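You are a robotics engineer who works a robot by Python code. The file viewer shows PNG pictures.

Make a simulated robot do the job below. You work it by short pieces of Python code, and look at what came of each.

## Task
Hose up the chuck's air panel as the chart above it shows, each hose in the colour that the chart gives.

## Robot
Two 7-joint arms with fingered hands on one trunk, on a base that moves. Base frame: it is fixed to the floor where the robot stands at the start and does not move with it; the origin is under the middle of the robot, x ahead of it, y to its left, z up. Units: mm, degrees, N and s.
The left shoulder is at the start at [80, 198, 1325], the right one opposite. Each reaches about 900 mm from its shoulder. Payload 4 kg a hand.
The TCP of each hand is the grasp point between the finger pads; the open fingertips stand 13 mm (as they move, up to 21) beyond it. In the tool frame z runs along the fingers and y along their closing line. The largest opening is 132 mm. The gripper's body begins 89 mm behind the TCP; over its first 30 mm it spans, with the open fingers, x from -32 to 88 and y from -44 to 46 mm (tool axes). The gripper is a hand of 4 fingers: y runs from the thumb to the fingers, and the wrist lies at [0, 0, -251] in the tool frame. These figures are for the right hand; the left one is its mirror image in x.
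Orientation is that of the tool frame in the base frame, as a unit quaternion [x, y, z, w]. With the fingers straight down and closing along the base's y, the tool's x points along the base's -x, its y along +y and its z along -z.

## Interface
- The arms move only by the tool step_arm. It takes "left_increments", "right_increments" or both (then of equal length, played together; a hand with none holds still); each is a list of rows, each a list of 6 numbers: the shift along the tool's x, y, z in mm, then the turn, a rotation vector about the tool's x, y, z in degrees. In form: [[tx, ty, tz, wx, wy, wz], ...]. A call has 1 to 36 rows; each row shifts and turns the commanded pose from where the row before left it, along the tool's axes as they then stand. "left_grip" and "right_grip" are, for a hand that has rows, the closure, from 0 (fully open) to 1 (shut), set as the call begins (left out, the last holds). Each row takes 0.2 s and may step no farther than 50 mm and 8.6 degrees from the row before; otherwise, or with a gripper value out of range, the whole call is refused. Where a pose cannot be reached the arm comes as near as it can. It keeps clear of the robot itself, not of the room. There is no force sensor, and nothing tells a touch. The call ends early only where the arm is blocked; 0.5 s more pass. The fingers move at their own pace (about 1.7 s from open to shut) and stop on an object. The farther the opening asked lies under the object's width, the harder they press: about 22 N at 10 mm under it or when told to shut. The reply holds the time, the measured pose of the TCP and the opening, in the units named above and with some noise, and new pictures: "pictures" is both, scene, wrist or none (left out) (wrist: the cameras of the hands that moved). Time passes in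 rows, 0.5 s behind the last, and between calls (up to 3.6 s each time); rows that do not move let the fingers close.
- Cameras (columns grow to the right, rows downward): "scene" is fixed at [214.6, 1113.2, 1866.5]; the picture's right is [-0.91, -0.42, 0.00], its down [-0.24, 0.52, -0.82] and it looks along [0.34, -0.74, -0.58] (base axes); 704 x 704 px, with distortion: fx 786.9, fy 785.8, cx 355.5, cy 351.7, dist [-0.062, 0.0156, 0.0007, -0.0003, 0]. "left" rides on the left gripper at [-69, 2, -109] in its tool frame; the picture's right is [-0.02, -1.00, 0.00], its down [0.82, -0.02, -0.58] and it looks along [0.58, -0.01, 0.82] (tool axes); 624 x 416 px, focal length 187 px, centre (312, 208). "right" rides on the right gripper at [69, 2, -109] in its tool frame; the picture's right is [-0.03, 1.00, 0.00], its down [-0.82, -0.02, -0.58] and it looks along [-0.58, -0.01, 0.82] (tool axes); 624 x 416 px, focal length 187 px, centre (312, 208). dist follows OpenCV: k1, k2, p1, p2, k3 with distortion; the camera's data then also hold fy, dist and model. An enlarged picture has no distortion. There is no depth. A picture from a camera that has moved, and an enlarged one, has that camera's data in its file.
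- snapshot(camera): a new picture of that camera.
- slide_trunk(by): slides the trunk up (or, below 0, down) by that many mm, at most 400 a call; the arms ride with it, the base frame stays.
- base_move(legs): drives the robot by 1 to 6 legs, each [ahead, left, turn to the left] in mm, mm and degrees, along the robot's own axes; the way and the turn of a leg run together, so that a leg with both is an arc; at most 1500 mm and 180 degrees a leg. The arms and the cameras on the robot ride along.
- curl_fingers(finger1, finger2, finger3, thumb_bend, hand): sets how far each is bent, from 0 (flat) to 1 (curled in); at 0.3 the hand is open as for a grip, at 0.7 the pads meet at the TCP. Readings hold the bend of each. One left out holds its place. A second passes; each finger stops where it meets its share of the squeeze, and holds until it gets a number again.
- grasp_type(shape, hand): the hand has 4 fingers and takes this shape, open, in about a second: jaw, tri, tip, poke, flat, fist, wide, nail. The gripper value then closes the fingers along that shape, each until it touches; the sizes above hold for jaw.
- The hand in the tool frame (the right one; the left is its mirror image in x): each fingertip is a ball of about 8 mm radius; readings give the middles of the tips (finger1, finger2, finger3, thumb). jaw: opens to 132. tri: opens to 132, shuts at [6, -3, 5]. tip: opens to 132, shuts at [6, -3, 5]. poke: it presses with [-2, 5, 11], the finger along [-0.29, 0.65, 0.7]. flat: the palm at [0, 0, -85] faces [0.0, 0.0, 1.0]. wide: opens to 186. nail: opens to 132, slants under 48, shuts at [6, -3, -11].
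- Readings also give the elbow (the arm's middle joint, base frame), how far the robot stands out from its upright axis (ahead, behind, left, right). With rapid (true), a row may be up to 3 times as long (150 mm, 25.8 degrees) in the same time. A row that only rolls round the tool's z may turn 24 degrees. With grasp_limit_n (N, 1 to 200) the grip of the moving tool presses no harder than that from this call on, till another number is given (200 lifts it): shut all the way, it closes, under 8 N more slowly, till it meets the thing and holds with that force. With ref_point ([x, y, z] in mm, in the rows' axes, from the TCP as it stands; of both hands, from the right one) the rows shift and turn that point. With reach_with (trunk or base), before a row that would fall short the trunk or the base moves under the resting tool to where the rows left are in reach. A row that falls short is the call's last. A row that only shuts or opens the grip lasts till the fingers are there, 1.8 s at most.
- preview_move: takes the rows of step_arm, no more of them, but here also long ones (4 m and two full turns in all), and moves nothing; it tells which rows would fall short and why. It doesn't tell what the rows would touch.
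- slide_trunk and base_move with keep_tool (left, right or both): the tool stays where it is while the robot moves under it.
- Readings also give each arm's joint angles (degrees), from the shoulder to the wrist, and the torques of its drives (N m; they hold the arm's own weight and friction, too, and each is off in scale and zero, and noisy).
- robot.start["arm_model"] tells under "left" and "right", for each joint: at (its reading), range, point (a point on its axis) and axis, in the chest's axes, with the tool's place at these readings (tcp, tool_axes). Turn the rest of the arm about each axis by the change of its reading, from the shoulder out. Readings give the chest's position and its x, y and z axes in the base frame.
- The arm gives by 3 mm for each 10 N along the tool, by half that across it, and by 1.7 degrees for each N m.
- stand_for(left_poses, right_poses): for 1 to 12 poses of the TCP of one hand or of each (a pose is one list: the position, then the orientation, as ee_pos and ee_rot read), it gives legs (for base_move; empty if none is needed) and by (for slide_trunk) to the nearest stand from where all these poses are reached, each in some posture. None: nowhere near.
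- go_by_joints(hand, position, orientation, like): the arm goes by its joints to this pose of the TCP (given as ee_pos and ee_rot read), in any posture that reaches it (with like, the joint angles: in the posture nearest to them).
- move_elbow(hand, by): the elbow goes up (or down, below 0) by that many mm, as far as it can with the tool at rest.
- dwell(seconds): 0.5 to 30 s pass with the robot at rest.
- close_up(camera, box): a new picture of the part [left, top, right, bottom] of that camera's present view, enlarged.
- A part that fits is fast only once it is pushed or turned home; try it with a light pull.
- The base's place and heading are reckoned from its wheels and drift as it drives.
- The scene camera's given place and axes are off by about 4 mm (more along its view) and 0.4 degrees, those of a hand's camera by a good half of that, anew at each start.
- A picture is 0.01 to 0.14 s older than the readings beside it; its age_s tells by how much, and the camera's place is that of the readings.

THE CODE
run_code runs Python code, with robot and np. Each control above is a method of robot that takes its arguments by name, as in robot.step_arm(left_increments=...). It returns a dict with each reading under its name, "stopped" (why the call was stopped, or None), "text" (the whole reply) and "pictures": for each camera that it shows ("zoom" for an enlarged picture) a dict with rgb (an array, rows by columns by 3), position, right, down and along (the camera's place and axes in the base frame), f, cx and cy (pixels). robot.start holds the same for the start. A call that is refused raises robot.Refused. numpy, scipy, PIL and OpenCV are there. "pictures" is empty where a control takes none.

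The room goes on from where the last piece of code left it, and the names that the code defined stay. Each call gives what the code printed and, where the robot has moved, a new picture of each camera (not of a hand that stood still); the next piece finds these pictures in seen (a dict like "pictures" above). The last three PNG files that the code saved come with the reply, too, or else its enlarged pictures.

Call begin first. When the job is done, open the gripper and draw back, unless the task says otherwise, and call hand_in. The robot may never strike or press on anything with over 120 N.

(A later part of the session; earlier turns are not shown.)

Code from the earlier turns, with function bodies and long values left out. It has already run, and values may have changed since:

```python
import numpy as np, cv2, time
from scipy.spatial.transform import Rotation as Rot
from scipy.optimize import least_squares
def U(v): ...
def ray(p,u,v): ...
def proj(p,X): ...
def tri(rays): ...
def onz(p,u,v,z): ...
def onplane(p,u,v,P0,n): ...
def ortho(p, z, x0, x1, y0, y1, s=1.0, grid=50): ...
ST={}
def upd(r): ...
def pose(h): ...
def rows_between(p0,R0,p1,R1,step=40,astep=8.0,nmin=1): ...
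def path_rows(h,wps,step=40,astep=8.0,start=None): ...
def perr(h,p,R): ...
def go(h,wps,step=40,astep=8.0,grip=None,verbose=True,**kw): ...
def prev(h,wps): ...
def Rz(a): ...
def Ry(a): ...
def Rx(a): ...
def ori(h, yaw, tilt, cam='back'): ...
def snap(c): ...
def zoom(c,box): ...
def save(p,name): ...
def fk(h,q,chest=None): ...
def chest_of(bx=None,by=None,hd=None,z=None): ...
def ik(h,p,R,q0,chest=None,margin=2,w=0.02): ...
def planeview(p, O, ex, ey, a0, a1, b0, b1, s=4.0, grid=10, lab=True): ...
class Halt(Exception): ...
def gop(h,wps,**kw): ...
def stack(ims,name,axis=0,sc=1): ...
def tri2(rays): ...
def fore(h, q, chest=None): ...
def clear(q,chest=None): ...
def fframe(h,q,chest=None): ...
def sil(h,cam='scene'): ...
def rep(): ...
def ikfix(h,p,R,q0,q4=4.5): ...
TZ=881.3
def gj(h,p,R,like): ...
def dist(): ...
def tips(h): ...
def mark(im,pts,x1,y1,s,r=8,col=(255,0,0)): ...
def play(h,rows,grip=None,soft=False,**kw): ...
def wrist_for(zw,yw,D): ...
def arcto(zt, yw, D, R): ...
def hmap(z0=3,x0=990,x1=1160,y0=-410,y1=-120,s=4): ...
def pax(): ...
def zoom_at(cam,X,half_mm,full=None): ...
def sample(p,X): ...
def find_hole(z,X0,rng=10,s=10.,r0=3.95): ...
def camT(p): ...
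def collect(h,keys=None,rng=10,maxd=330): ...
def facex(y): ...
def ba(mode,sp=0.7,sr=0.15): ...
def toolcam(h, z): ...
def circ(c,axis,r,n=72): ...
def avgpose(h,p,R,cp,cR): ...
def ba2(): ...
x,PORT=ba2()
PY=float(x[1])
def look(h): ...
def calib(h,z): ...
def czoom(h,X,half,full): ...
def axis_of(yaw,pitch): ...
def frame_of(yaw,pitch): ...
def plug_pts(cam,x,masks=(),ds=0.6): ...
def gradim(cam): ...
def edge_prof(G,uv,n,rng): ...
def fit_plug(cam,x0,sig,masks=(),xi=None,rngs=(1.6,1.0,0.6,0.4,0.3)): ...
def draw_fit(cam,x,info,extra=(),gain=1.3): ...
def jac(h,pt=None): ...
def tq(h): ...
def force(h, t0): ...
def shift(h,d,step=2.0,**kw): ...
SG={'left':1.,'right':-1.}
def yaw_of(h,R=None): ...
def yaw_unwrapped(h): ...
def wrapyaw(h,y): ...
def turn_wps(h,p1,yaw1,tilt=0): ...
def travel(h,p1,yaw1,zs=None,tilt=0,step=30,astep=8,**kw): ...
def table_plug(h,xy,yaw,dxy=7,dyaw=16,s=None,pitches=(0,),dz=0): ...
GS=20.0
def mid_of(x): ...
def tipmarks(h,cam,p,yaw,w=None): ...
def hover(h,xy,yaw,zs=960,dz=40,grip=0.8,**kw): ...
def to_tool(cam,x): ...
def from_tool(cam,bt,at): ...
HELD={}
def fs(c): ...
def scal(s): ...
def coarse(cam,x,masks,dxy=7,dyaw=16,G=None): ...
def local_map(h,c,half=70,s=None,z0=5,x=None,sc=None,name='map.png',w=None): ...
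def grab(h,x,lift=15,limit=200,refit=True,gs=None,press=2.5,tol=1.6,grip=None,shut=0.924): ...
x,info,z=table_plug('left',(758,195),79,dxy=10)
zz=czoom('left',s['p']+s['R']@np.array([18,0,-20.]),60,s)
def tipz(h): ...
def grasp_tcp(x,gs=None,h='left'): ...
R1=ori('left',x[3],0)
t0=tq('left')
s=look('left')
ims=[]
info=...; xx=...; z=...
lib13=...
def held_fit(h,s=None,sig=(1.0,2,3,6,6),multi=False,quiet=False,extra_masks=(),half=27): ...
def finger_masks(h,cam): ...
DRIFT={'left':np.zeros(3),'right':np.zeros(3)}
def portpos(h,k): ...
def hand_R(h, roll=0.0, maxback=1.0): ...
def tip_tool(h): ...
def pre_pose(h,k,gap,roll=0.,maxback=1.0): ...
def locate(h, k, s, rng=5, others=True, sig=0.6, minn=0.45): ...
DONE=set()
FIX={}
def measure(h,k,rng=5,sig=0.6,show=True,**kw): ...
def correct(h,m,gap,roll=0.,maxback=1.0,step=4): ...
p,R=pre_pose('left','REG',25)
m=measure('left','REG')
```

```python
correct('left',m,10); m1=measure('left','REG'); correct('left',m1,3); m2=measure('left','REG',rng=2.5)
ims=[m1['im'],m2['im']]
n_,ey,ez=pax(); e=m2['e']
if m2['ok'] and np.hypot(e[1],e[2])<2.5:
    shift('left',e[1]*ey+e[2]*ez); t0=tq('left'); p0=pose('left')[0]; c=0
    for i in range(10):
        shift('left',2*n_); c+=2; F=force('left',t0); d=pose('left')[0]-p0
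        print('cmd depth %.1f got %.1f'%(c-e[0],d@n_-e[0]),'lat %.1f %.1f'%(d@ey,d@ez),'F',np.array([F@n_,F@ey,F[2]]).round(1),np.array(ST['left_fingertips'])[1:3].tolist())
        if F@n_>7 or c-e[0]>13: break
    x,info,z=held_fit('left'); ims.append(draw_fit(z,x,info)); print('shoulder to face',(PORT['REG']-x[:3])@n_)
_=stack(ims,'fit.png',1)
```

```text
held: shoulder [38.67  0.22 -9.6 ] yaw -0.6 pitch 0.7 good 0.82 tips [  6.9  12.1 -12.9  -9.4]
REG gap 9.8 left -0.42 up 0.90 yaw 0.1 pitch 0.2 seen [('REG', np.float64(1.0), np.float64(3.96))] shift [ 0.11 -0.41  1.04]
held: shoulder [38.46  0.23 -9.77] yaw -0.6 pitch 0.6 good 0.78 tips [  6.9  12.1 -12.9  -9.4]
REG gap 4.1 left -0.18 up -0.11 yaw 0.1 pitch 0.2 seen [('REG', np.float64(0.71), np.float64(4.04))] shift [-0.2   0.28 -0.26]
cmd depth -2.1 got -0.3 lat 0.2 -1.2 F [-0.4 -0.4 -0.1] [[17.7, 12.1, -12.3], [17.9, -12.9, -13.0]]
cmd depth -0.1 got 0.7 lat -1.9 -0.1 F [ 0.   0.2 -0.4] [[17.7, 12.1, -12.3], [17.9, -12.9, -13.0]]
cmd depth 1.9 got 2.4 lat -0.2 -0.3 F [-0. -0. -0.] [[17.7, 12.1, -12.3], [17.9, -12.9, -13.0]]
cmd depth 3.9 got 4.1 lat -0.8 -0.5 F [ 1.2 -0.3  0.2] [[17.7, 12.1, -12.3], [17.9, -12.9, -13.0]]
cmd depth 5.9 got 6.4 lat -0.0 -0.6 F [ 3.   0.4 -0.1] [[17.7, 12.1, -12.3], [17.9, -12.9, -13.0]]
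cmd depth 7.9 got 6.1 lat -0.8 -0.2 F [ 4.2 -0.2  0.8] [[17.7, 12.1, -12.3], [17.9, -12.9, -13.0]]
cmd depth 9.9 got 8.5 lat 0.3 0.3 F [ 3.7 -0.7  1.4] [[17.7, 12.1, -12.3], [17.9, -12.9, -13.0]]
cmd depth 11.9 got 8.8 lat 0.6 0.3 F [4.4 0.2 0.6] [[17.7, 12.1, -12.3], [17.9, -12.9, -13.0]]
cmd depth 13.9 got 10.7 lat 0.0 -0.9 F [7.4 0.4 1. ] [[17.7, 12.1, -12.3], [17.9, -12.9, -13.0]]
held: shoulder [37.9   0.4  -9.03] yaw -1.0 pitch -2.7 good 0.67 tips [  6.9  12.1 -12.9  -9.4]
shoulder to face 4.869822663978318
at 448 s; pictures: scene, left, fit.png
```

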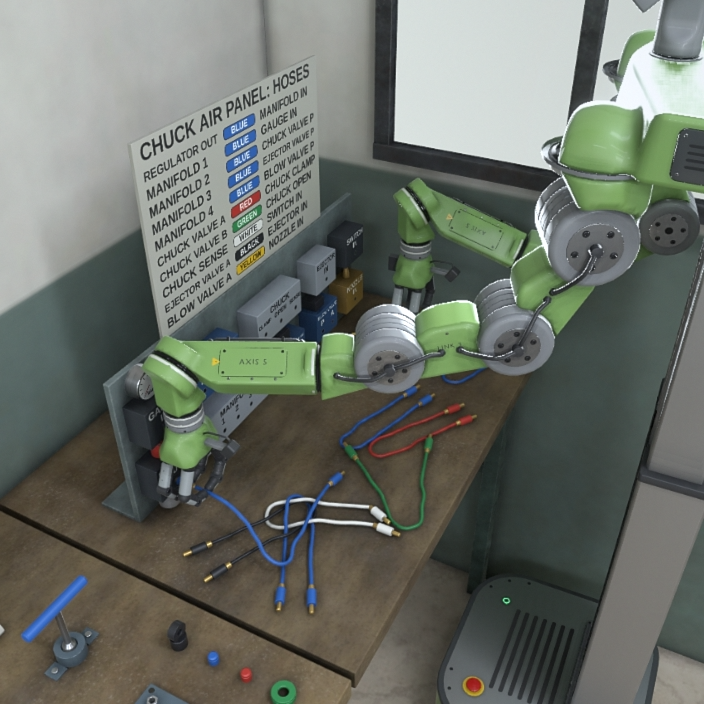

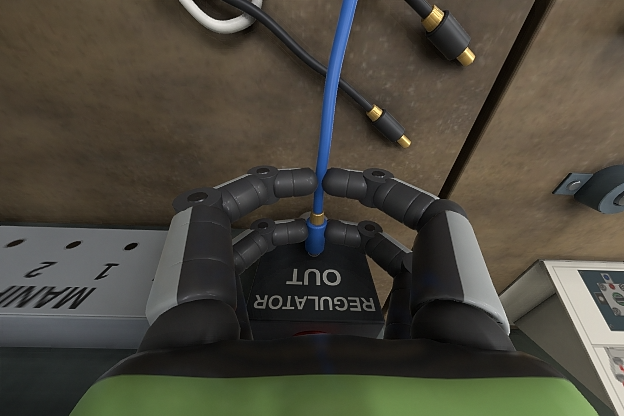

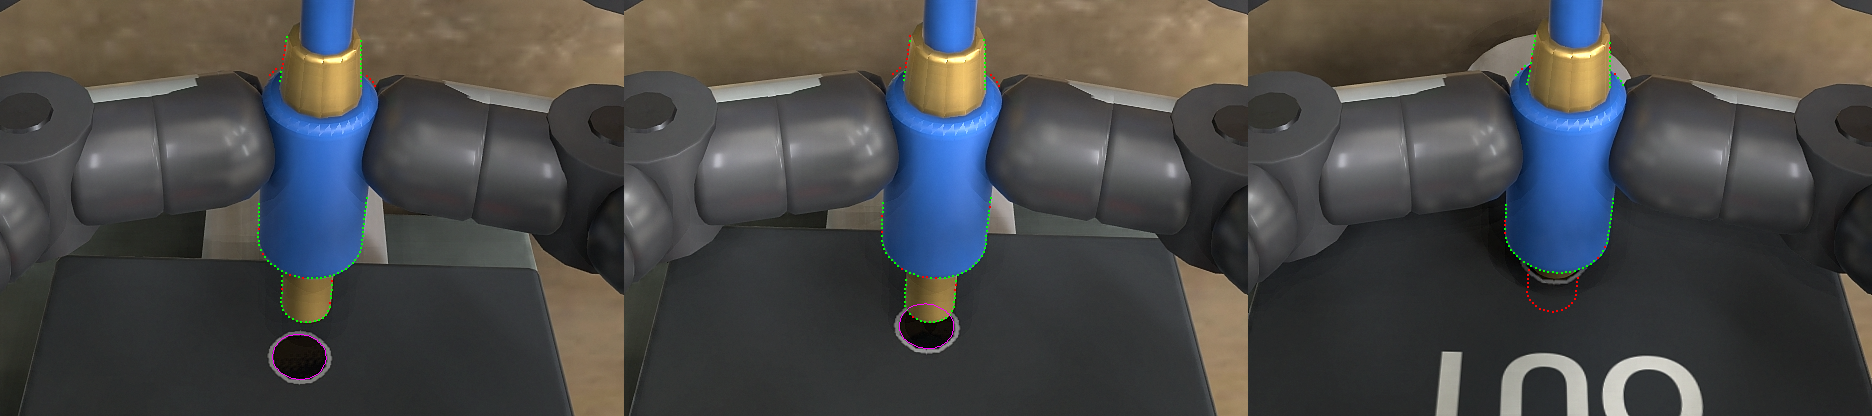

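```python
ims=[]
for i in range(7):
    shift('left',1.5*n_,**(dict(grip=1.0,grasp_limit_n=18) if i==0 else {})); F=force('left',t0)
    s=look('left'); x,info,z=held_fit('left',s,quiet=True); g=(PORT['REG']-x[:3])@n_
    print('shoulder to face %.1f'%g,'in hand',HELD['left'][0],'pitch %.1f'%x[4],'tilt %.1f'%np.degrees(np.arcsin(s['R'][:,2]@n_)),'F',np.array([F@n_,F@ey,F[2]]).round(1),np.array(ST['left_fingertips'])[1:3].tolist())
    ims.append(draw_fit(z,x,info))
    if F@n_>17: break
_=stack([ims[0],ims[len(ims)//2],ims[-1]],'fit.png',1)
```

```text
shoulder to face 3.7 in hand [37.57  0.47 -9.51] pitch -3.5 tilt -0.5 F [9.4 0.1 1.4] [[17.7, 12.1, -12.3], [17.7, -12.1, -12.7]]
shoulder to face 4.0 in hand [ 37.09   0.67 -10.34] pitch -2.5 tilt -0.6 F [11.2  0.2  1.5] [[17.7, 12.1, -12.3], [17.7, -12.1, -12.7]]
shoulder to face 0.2 in hand [ 36.8    0.58 -10.31] pitch -3.9 tilt -0.5 F [ 8.9 -0.6  1.6] [[17.7, 12.1, -12.3], [17.7, -12.1, -12.7]]
shoulder to face 0.2 in hand [ 36.66   0.59 -10.31] pitch -4.5 tilt -0.6 F [10.7 -0.5  2.5] [[17.7, 12.1, -12.3], [17.7, -12.1, -12.7]]
shoulder to face 0.8 in hand [ 36.52   0.65 -10.33] pitch -4.6 tilt -0.7 F [12.2  0.6  1.5] [[17.7, 12.1, -12.3], [18.2, -10.9, -12.4]]
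shoulder to face 0.8 in hand [ 36.41   0.86 -10.49] pitch -4.1 tilt -0.6 F [13.3  1.2  1.7] [[17.7, 12.1, -12.3], [18.2, -10.9, -12.4]]
shoulder to face 0.8 in hand [ 36.31   0.84 -10.49] pitch -4.3 tilt -0.7 F [14.6 -0.4  0.8] [[17.7, 12.1, -12.3], [18.2, -10.9, -12.4]]
at 452 s; pictures: scene, left, fit.png
```

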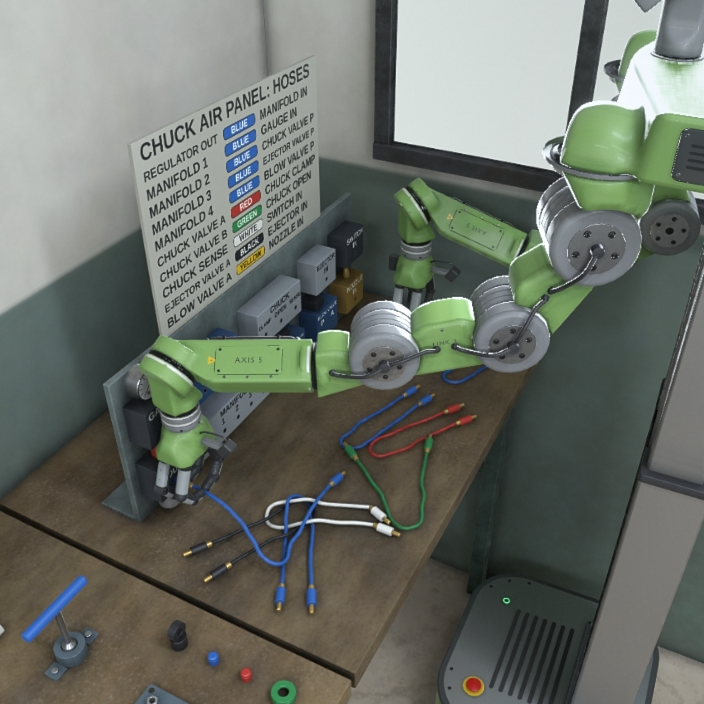

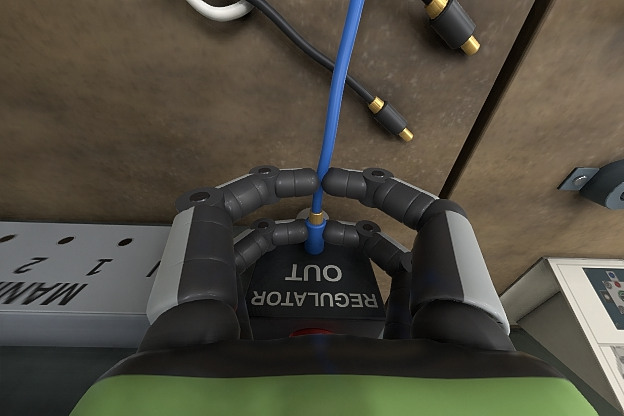

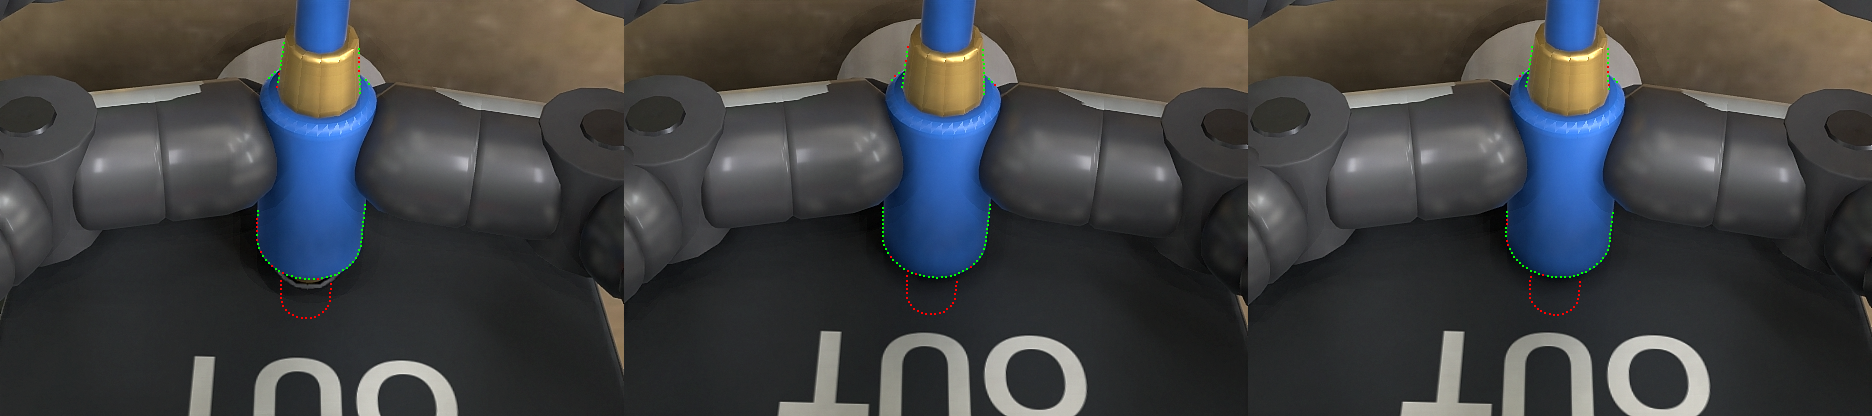

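```python
def state(h,k,t0,tag=''):
    F=force(h,t0); s=look(h); x,info,z=held_fit(h,s,quiet=True,sig=(1.5,2,1.0,4,4)); g=((FIX.get(k,portpos(h,k)))-x[:3])@pax()[0]
    n_,ey,ez=pax(); F=np.array([F@n_,F@ey,F[2]])
    print(tag,'to face %.1f'%g,'in hand',HELD[h][0].round(1),'pitch %.1f'%x[4],'F',F.round(1),'good',info['good']); return g,F,draw_fit(z,x,info)
shift('left',-7*n_); g,F,im0=state('left','REG',t0)
for i in range(6):
    shift('left',-2*n_); g,F,im1=state('left','REG',t0)
    if F[0]<-3.5 or g>2.5: break
shift('left',min(4,-F[0]/1.2)*n_); g,F,im2=state('left','REG',t0)
play('left',[[0]*6]*4,grip=0.85); print(ST['left_fingertips'])
shift('left',-6*n_+[0,0,14],step=5); shift('left',-40*n_+[0,0,20],step=10)
s=look('left'); z=czoom('left',PORT['REG']-13*n_,30,s); x,info=fit_plug(z,np.r_[PORT['REG'],PY,0],[3,1,1,4,4],finger_masks('left',z)); print(x-np.r_[PORT['REG'],PY,0],info['good'])
_=stack([im1,draw_fit(z,x,info)],'fit.png',1)
```

```text
to face 0.8 in hand [ 36.6   0.6 -10.3] pitch -4.9 F [ 5.2 -1.8  2.6] good 0.67
 to face 0.6 in hand [ 36.9   0.5 -10.2] pitch -4.7 F [ 2.6 -1.3  1.6] good 0.69
 to face 0.8 in hand [ 37.    0.7 -10.1] pitch -4.7 F [-0.8 -0.9  3.2] good 0.67
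 to face 0.8 in hand [37.2  0.7 -9.7] pitch -5.6 F [-4.8 -0.6  1.8] good 0.65
 to face 0.5 in hand [37.2  0.8 -9.8] pitch -5.3 F [ 0.  -0.6  0.6] good 0.67
[[-18.3, 17.7, -11.9], [18.5, 18.0, -10.7], [18.4, -18.4, -10.8], [-18.3, -17.9, -11.3]]
[ 0.84 -0.55 -0.55  0.16 -3.53] 0.62
at 459 s; pictures: scene, left, fit.png
```

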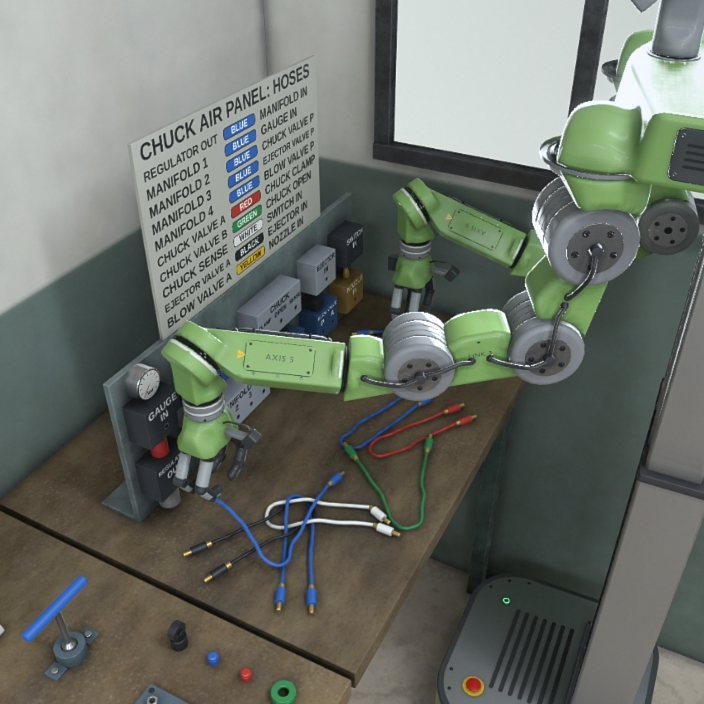

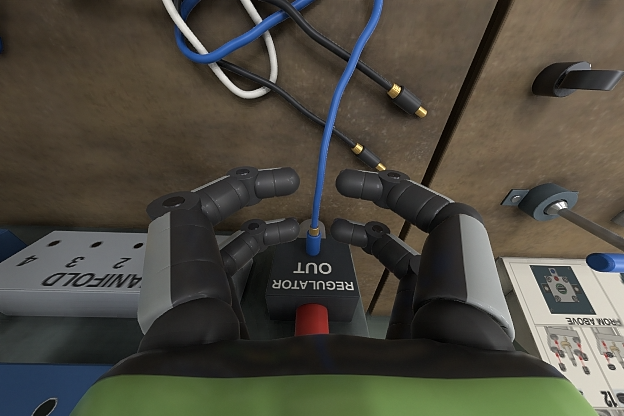

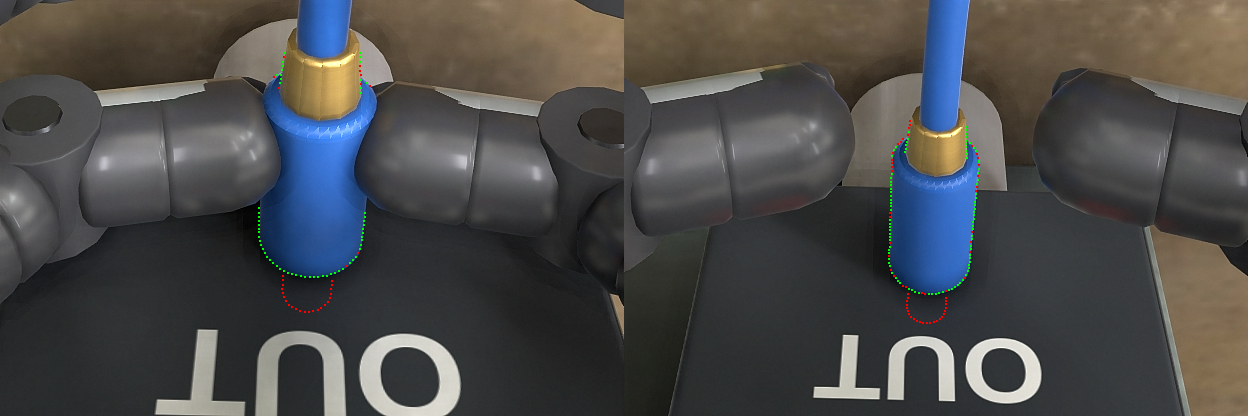

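```python
DONE.add('REG')
lib14 = r'''
NZ=-11.0
def grasp_tcp(x,gs=None):
    gs=GS if gs is None else gs
    c=x[:3]-gs*axis_of(x[3],x[4]); p=c-18*axis_of(x[3],0); p[2]=max(TZ+7.3+NZ,c[2]-0.7+NZ); return p
def hover(h,xy,yaw,zs=950,dz=50,grip=0.82,half=70,**kw):
    a=axis_of(yaw,0); p=np.array([xy[0],xy[1],TZ-3+dz])-25*a
    travel(h,p,yaw,zs,grip=grip)
    s=look(h); kw.setdefault('dxy',10)
    x,info,z=table_plug(h,xy,yaw,s=s,**kw); print('plug',x,'good',info['good'])
    im=local_map(h,grasp_tcp(x)[:2] if info['good']>0.5 else xy,half=half,s=s,x=x,name=None,sc=300/half)
    stack([im,draw_fit(z,x,info)],'map.png',1)
    return x,info
def grab(h,x,lift=20,limit=8,gs=None,press=2.0,tol=1.5,grip=None,refit=True):
    ims=[]; p=grasp_tcp(x,gs)
    gop(h,[(p+[0,0,22],ori(h,x[3],0))],step=10,astep=4,verbose=False,grip=grip)
    s=look(h); z=czoom(h,mid_of(x),30,s)
    if refit:
        x2,info=fit_plug(z,x,[3,3,0.8,5,4],finger_masks(h,z)); print('refit',x2,info['good']); ims.append(draw_fit(z,x2,info,tipmarks(h,z,grasp_tcp(x2,gs),x2[3])))
        if info['good']>0.5: x=x2
    p=grasp_tcp(x,gs); t0=tq(h); ontable=p[2]<TZ+7.3+NZ+1.5
    R1=ori(h,x[3],0); w1=rows_between(s['p'],s['R'],p+[0,0,15],R1,5,3); w2=rows_between(p+[0,0,15],R1,p+[0,0,-press if ontable else 0],R1,3)
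    play(h,w1+w2); s=look(h); F=force(h,t0)
    for i in range(2):
        if ontable and F[2]>-2.0 and s['p'][2]>TZ+7.0+NZ:
            shift(h,[0,0,-1.2]); s=look(h); F=force(h,t0)
    print('down',s['p']-p,'F',F.round(1))
    HELD[h]=to_tool(s,x)
    if s['p'][2]-p[2]>tol:
        stack(ims,'fit.png',1) if ims else None; raise Halt('tips not down')
    play(h,[[0]*6]*6,grip=1.0,grasp_limit_n=limit)
    xx,info,z=held_fit(h); ims.append(draw_fit(z,xx,info))
    if lift:
        shift(h,[0,0,lift+press],step=6); xx,info,z=held_fit(h); ims.append(draw_fit(z,xx,info)); print(ST[h+'_fingertips'])
    stack(ims,'fit.png',1)
    if info['good']<0.5: raise Halt('held fit poor')
def approach(h,k,roll=0.,back=60,step=20,via=(),maxback=1.0,rng=6,sig=0.6):
    p,R=pre_pose(h,k,22,roll,maxback); p1=p-back*pax()[0]
    w=list(via)
    if not w and abs(wrapyaw(h,yaw_of(h))-PY)>60: w=turn_wps(h,p1,PY)[:-1]
    gop(h,w+[(p1,R),(p,R)],step=step,astep=6,verbose=False)
    m=measure(h,k,rng=rng,sig=sig); save(m['im'],'fit.png'); return m
def plug_in(h,k,m,roll=0.,maxback=1.0,sig=0.6,fmax=15.0,openg=0.855,leave=True,lim=18):
    n_,ey,ez=pax(); ims=[]
    def fail(t): stack(ims,'fit.png',1); raise Halt(t)
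    ims.append(m['im'])
    if not m['ok']: fail('not seen')
    correct(h,m,9,roll,maxback); m=measure(h,k,sig=sig); ims[0]=m['im']
    if not m['ok']: fail('not seen at 9')
    if abs(m['x'][4])>6 or abs(m['x'][3]-PY)>4: fail('plug askew')
    for it in range(2):
        if np.hypot(*m['e'][1:])>1.0:
            correct(h,m,8,roll,maxback); m=measure(h,k,sig=sig); ims[0]=m['im']
    e=m['e']; FIX[k]=portpos(h,k)+n_*((m['H']-portpos(h,k))@n_)*0.5
    shift(h,e[1]*ey+e[2]*ez+(e[0]-3)*n_,step=2.5); t0=tq(h); c=-3
    shift(h,6*n_,step=1.5); c+=6; F=force(h,t0)
    shift(h,4*n_,step=1.5); c+=4; g,F,im=state(h,k,t0,'in %d'%c)
    if g>11.8: ims.append(im); shift(h,-12*n_); fail('missed the hole')
    shift(h,7*n_,step=1.5,grip=1.0,grasp_limit_n=lim); c+=7; g,F,im=state(h,k,t0,'in %d'%c)
    if g>9.5: ims.append(im); shift(h,-19*n_); fail('stuck')
    for i in range(9):
        d=3 if F[0]<9 else 2
        shift(h,d*n_,step=1.5); c+=d; g,F,im=state(h,k,t0,'in %d'%c)
        if (g<1.9 and F[0]>fmax-2.5) or F[0]>fmax+3: break
    ims.append(im); gh=g
    shift(h,-0.55*F[0]*n_); g,F,im=state(h,k,t0,'ease')
    for i in range(8):
        shift(h,-min(2.5,max(1.0,(F[0]+3.8)/1.7))*n_); g,F,im=state(h,k,t0,'pull')
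        if F[0]<-3.2 or g>gh+2: break
    held=g<gh+1.5 and F[0]<-3.2 and gh<2.2
    shift(h,np.clip(-F[0]/1.6,0,3.5)*n_-np.clip(F[2]/4,-1,1)*ez); g,F,im=state(h,k,t0,'rest')
    if not held: ims.append(im); fail('not fast')
    DONE.add(k)
    if leave: ims.append(let_go(h,k,openg))
    stack(ims,'fit.png',1)
def let_go(h,k,openg=0.855):
    n_,ey,ez=pax(); play(h,[[0]*6]*4,grip=openg); up=-pose(h)[1][:,2]
    shift(h,-3*n_+14*up,step=4); shift(h,-35*n_+[0,0,20],step=10)
    s=look(h); z=czoom(h,PORT[k]-13*n_,30,s); x,info=fit_plug(z,np.r_[portpos(h,k),PY,0],[3,1,1,4,4],finger_masks(h,z)); print('seated',k,(x-np.r_[portpos(h,k),PY,0]).round(1),info['good'])
    return draw_fit(z,x,info)
def scene_map(name='map.png',sc=1.4):
    s=scal(snap('scene')); im=ortho(s,TZ+6,440,900,-400,560,sc); im.save(name); return s
'''
open('lib14.py','w').write(lib14); exec(lib14)
s=scal(snap('scene')); print(onz(s,333,480,TZ+7),onz(s,342,471,TZ+7))
a=onz(s,333,480,TZ+7); b=onz(s,342,471,TZ+7)
travel('left',[760,330,990],0)
x,info=hover('left',a[:2],np.degrees(np.arctan2(*(b-a)[[1,0]])),zs=980,dxy=12,dyaw=25)
```

```text
[674.3  231.92 888.3 ] [669.66 205.02 888.3 ]
plug [669.25 216.59 888.14 -98.81  -6.92] good 0.56
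at 464 s; pictures: scene, left, map.png
```

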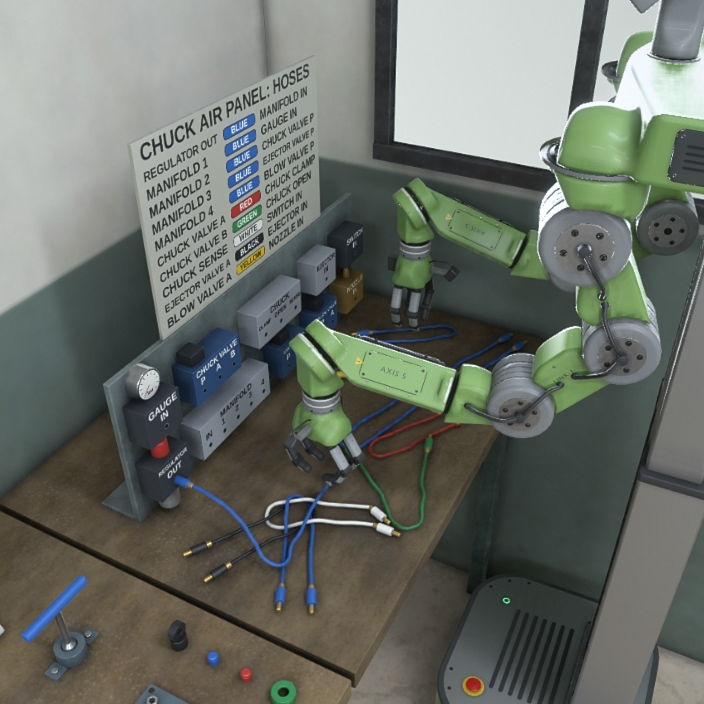

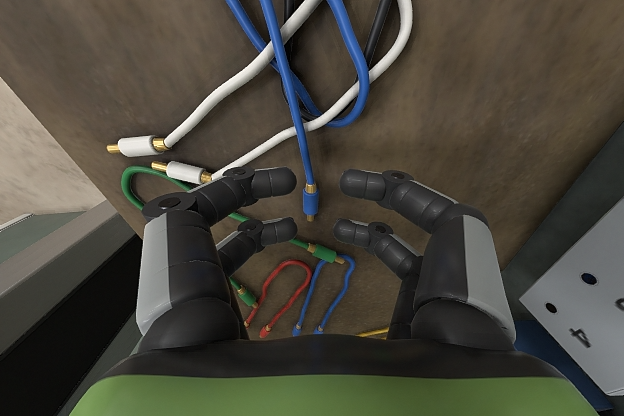

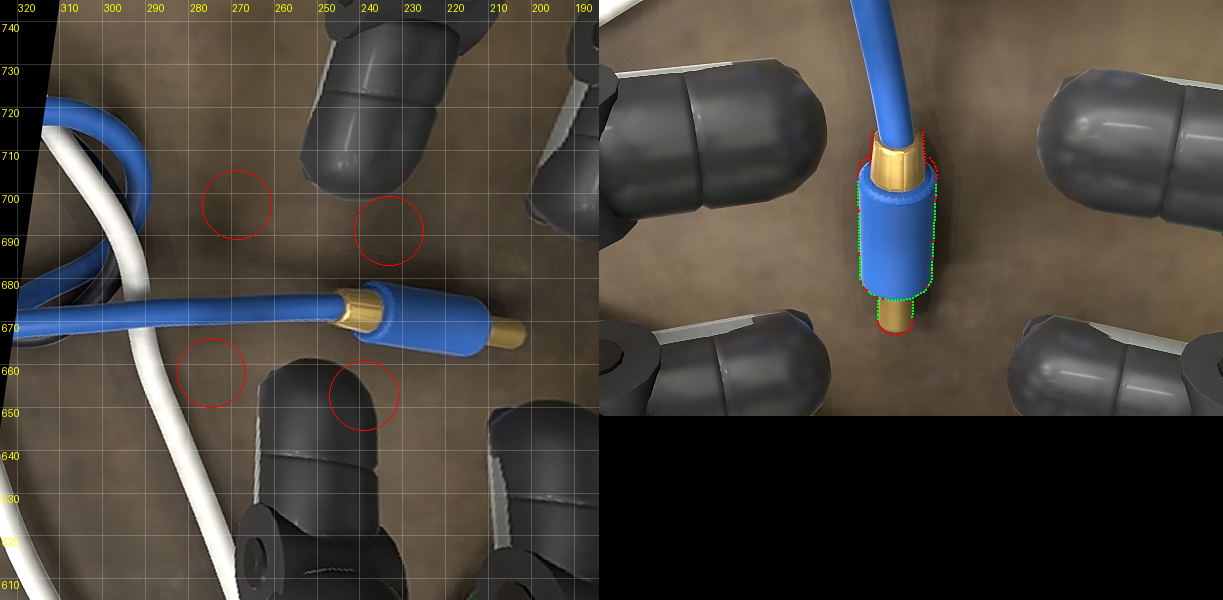

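```python
lib15 = r'''
def grasp_pose(h,x,gs=None):
    gs=GS if gs is None else gs
    t=x[4] if x[4]<-3.5 else 0.; R=ori(h,x[3],t); c=x[:3]-gs*axis_of(x[3],x[4]); c=c.copy()
    ontable=c[2]-0.7<TZ+7.3+1.2; c[2]=max(TZ+7.3,c[2]-0.7)
    return c-R@np.array([SG[h]*18,0,NZ]),R,ontable
def table_plug(h,xy,yaw,dxy=7,dyaw=16,s=None,pitches=(0,-8,-14,9),dz=0):
    s=s if s is not None else look(h); X=np.array([xy[0],xy[1],TZ+7+dz]); z=czoom(h,X,30+dxy*.7,s); m=finger_masks(h,z); best=None; G=gradim(z)
    x0=np.r_[X+13*axis_of(yaw,0),yaw,0.]
    if dxy>0: x0=coarse(z,x0,m,dxy,dyaw,G)
    for pt in pitches:
        x=x0.copy(); x[4]=pt
        if pt>0: x[2]+=26*np.sin(np.radians(pt))
        if pt!=0: x=coarse(z,x,m,4,5,G)
        x,info=fit_plug(z,x,[5,5,0.7,10,5.0],m)
        if best is None or info['good']>best[1]['good']: best=(x,info)
        if best[1]['good']>0.76: break
    return best[0],best[1],z
def grab(h,x,lift=20,limit=8,gs=None,press=2.0,tol=1.5,grip=None,refit=True):
    ims=[]; p,R1,ont=grasp_pose(h,x,gs)
    gop(h,[(p+[0,0,22],R1)],step=10,astep=4,verbose=False,grip=grip)
    s=look(h); z=czoom(h,mid_of(x),30,s)
    if refit:
        x2,info=fit_plug(z,x,[3,3,0.8,5,4],finger_masks(h,z)); print('refit',x2,info['good']); ims.append(draw_fit(z,x2,info))
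        if info['good']>0.5: x=x2
    p,R1,ont=grasp_pose(h,x,gs); t0=tq(h); press=press if ont else 0.3
    w1=rows_between(s['p'],s['R'],p+[0,0,15],R1,5,3); w2=rows_between(p+[0,0,15],R1,p+[0,0,-press],R1,3)
    play(h,w1+w2); s=look(h); F=force(h,t0)
    for i in range(2):
        if F[2]>-2.0 and s['p'][2]>p[2]+(-0.3 if ont else 0.7):
            shift(h,[0,0,-1.2]); s=look(h); F=force(h,t0)
    print('down',s['p']-p,'F',F.round(1))
    HELD[h]=to_tool(s,x)
    if s['p'][2]-p[2]>tol:
        stack(ims,'fit.png',1) if ims else None; raise Halt('tips not down')
    play(h,[[0]*6]*6,grip=1.0,grasp_limit_n=limit)
    xx,info,z=held_fit(h); ims.append(draw_fit(z,xx,info))
    if lift:
        shift(h,[0,0,lift+press],step=6); xx,info,z=held_fit(h); ims.append(draw_fit(z,xx,info)); print(ST[h+'_fingertips'])
    stack(ims,'fit.png',1)
    if info['good']<0.5: raise Halt('held fit poor')
'''
open('lib15.py','w').write(lib15); exec(lib15)
x,info,z=table_plug('left',mid_of(x)[:2],x[3],dxy=3,dyaw=5); print(x,info['good'])
assert info['good']>0.65
grab('left',x)
```

```text
[669.27 216.62 887.81 -98.82  -9.65] 0.68
refit [668.67 216.96 887.46 -98.99  -9.65] 0.71
down [ 0.58  1.24 -0.65] F [ 0.5  0.7 -0.7]
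held: shoulder [ 38.6    0.81 -12.89] yaw -1.7 pitch 4.3 good 0.88 tips [  8.   11.9 -12.7  -9.7]
held: shoulder [ 39.45   0.79 -12.21] yaw -1.7 pitch 4.5 good 0.82 tips [  8.   11.9 -12.7  -9.7]
[[-17.6, 8.0, -9.2], [18.7, 11.9, -11.4], [18.3, -12.7, -10.7], [-17.7, -9.7, -9.9]]
at 471 s; pictures: scene, left, fit.png
```

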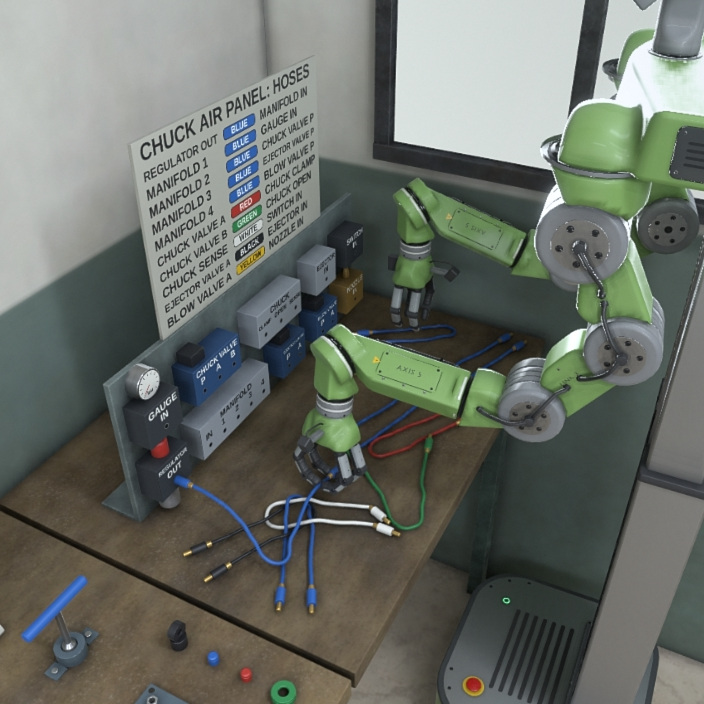

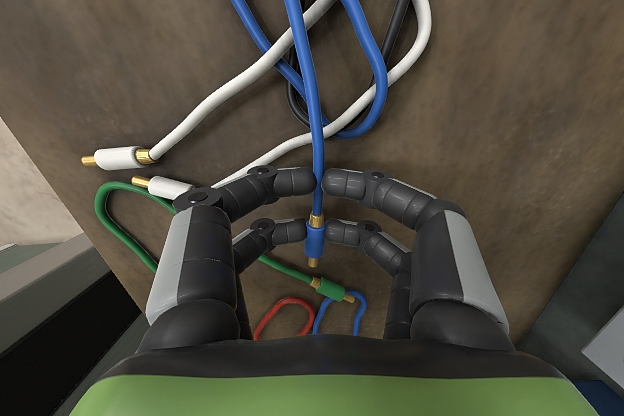

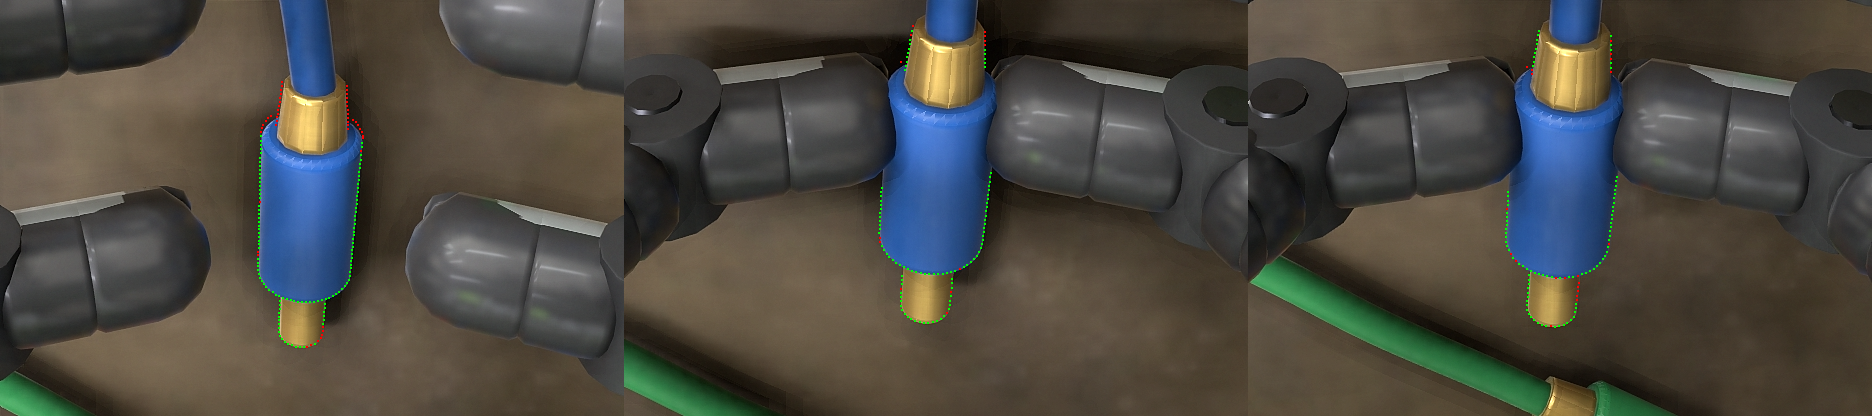

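```python
travel('left',[740,290,945],-30,zs=940,step=15,astep=6)
m=approach('left','MIN',back=30,step=12)
```

```text
held: shoulder [ 38.91   0.62 -12.59] yaw -1.1 pitch 4.1 good 0.69 tips [  8.   11.9 -12.7  -9.7]
MIN gap 22.2 left -0.38 up -1.37 yaw 0.2 pitch 3.2 seen [('MIN', np.float64(1.0), np.float64(4.0)), ('M1', np.float64(1.0), np.float64(4.0))] shift [-0.23 -0.47 -0.19]
at 477 s; pictures: scene, left, fit.png
```

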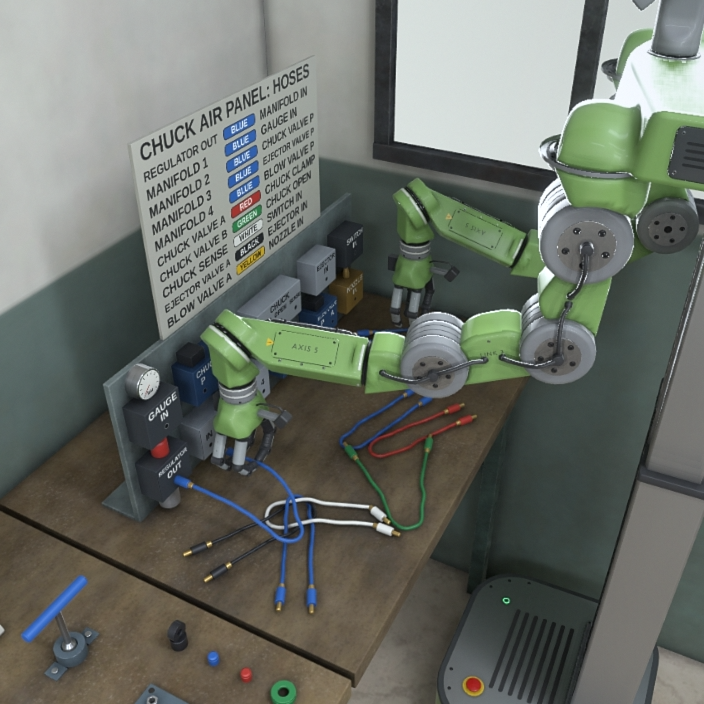

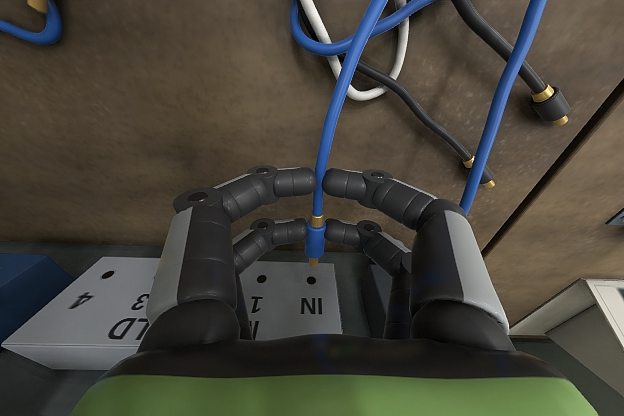

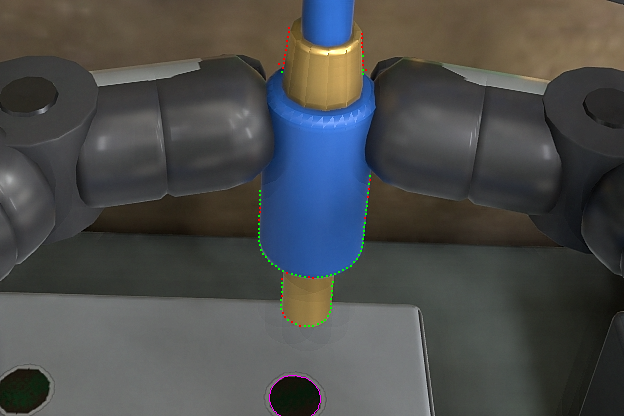

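```python
plug_in('left','MIN',m)
```

```text
held: shoulder [ 38.76   0.64 -12.67] yaw -1.0 pitch 4.1 good 0.73 tips [  8.   11.9 -12.7  -9.7]
MIN gap 9.1 left -0.79 up -0.22 yaw 0.3 pitch 3.3 seen [('MIN', np.float64(1.0), np.float64(3.99)), ('M1', np.float64(1.0), np.float64(4.0))] shift [-0.1  -0.53 -0.19]
in 7 to face 9.4 in hand [ 38.3   0.3 -12.6] pitch -1.6 F [ 4.5 -0.2  0.1] good 0.7
in 14 to face 6.4 in hand [ 38.5   0.8 -13.1] pitch 0.1 F [10.7  1.  -0.4] good 0.66
in 16 to face 3.9 in hand [ 38.2   0.7 -12.9] pitch 1.4 F [12.9  0.7 -0.7] good 0.61
in 18 to face 3.4 in hand [ 38.4   0.7 -12.8] pitch 0.2 F [15.6  1.6 -1.3] good 0.62
in 20 to face 3.9 in hand [ 38.2   0.7 -12.9] pitch 0.3 F [17.9 -0.6 -0.2] good 0.64
in 22 to face 3.7 in hand [ 37.9   0.5 -13.1] pitch 0.5 F [21.6  1.  -0.3] good 0.65
ease to face 3.8 in hand [ 38.5   0.5 -12.6] pitch 0.2 F [-1.5 -0.9  2. ] good 0.57
pull to face 3.7 in hand [ 38.7   0.4 -12.2] pitch -0.1 F [-3.4 -1.7  1.8] good 0.6
rest to face 3.3 in hand [ 39.    0.3 -11.9] pitch -1.0 F [-0.7 -0.3 -0.3] good 0.63
Traceback (most recent call last):
  File "code98", line 2, in <module>
    plug_in('left','MIN',m)
    ~~~~~~~^^^^^^^^^^^^^^^^
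Halt: not fast
at 488 s; pictures: scene, left, fit.png
```

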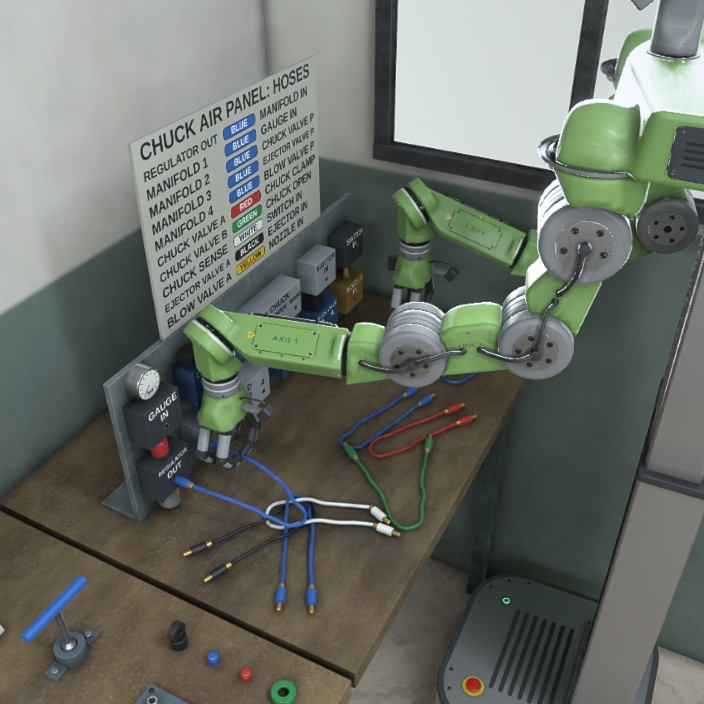

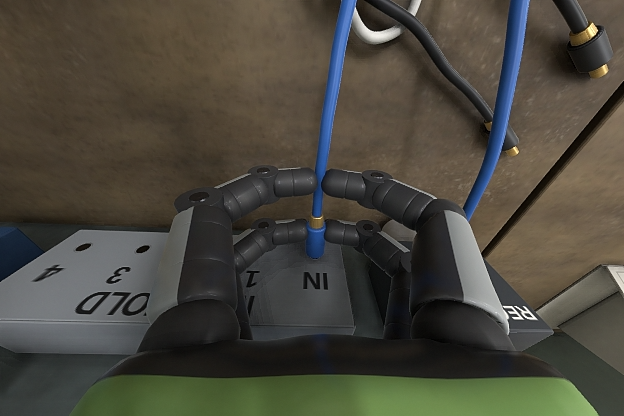

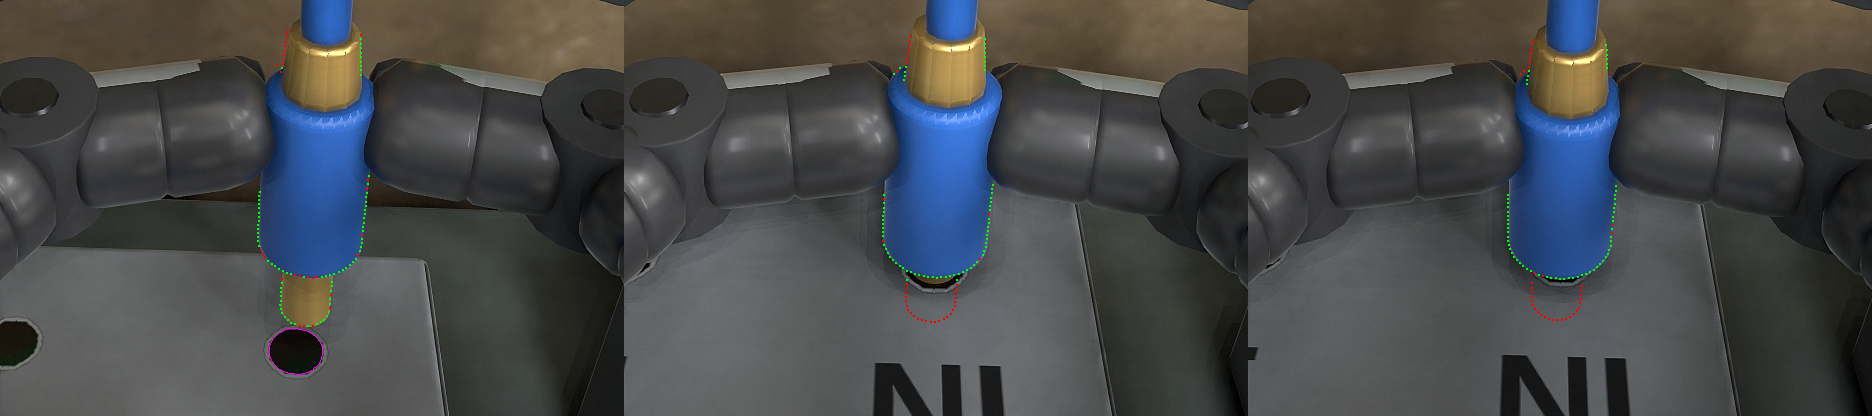

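```python
def wrench(h,t0):
    W=1/np.array([.25,.45,.45,.25,.08,.08,.05]); J=jac(h); n_,ey,ez=pax()
    A=np.stack([J[:3].T@n_,J[:3].T@ey,J[:3].T@ez,J[3:].T@ey],1)
    return np.linalg.lstsq(A*W[:,None],(tq(h)-t0)*W,rcond=None)[0]
def lean(h,deg,about=None,axis=None):
    p,R=pose(h); c=p+R@(np.array([SG[h]*18,0,NZ]) if about is None else about); ax=-pax()[1] if axis is None else axis
    Q=Rot.from_rotvec(np.radians(deg)*ax).as_matrix(); play(h,rows_between(p,R,c+Q@(p-c),Q@R,2,0.8))
t0=tq('left'); lean('left',2.5); g,F,im=state('left','MIN',t0,'leaned'); print(np.degrees(np.arcsin(pose('left')[1][:,2]@n_)))
t0=tq('left')
for i in range(8):
    shift('left',2*n_,step=1); g,F,im=state('left','MIN',t0); w=wrench('left',t0); print('   wrench',w,'height of force above TCP %.0f'%(1000*w[3]/max(w[0],1)))
    if g<1.9 or F[0]>20: break
save(im,'fit.png')
```

```text
leaned to face 3.5 in hand [ 38.8   0.3 -11.7] pitch 1.3 F [ 3.2 -0.4 -0.4] good 0.63
1.479947366211944
 to face 3.4 in hand [ 38.7   0.3 -11.7] pitch -0.7 F [3.9 0.9 0. ] good 0.65
   wrench [-0.36  0.5   1.08 -1.02] height of force above TCP -1024
 to face 3.4 in hand [ 38.7   0.3 -11.8] pitch -0.7 F [ 6.7  0.9 -1.7] good 0.65
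   wrench [ 3.64  0.65 -0.92 -0.74] height of force above TCP -202
 to face 2.9 in hand [ 38.3   0.4 -12. ] pitch -0.2 F [10.   0.5  0.7] good 0.65
   wrench [ 5.31  0.05  1.9  -1.15] height of force above TCP -216
 to face 3.4 in hand [ 38.    0.2 -12. ] pitch -0.2 F [13.2  0.3  0.5] good 0.63
   wrench [10.89  0.13  1.03 -0.57] height of force above TCP -52
 to face 0.5 in hand [ 37.9   0.1 -11.9] pitch -1.3 F [10.7 -0.9  1.1] good 0.63
   wrench [ 5.58 -1.35  2.39 -1.25] height of force above TCP -224
at 493 s; pictures: scene, left, fit.png
```

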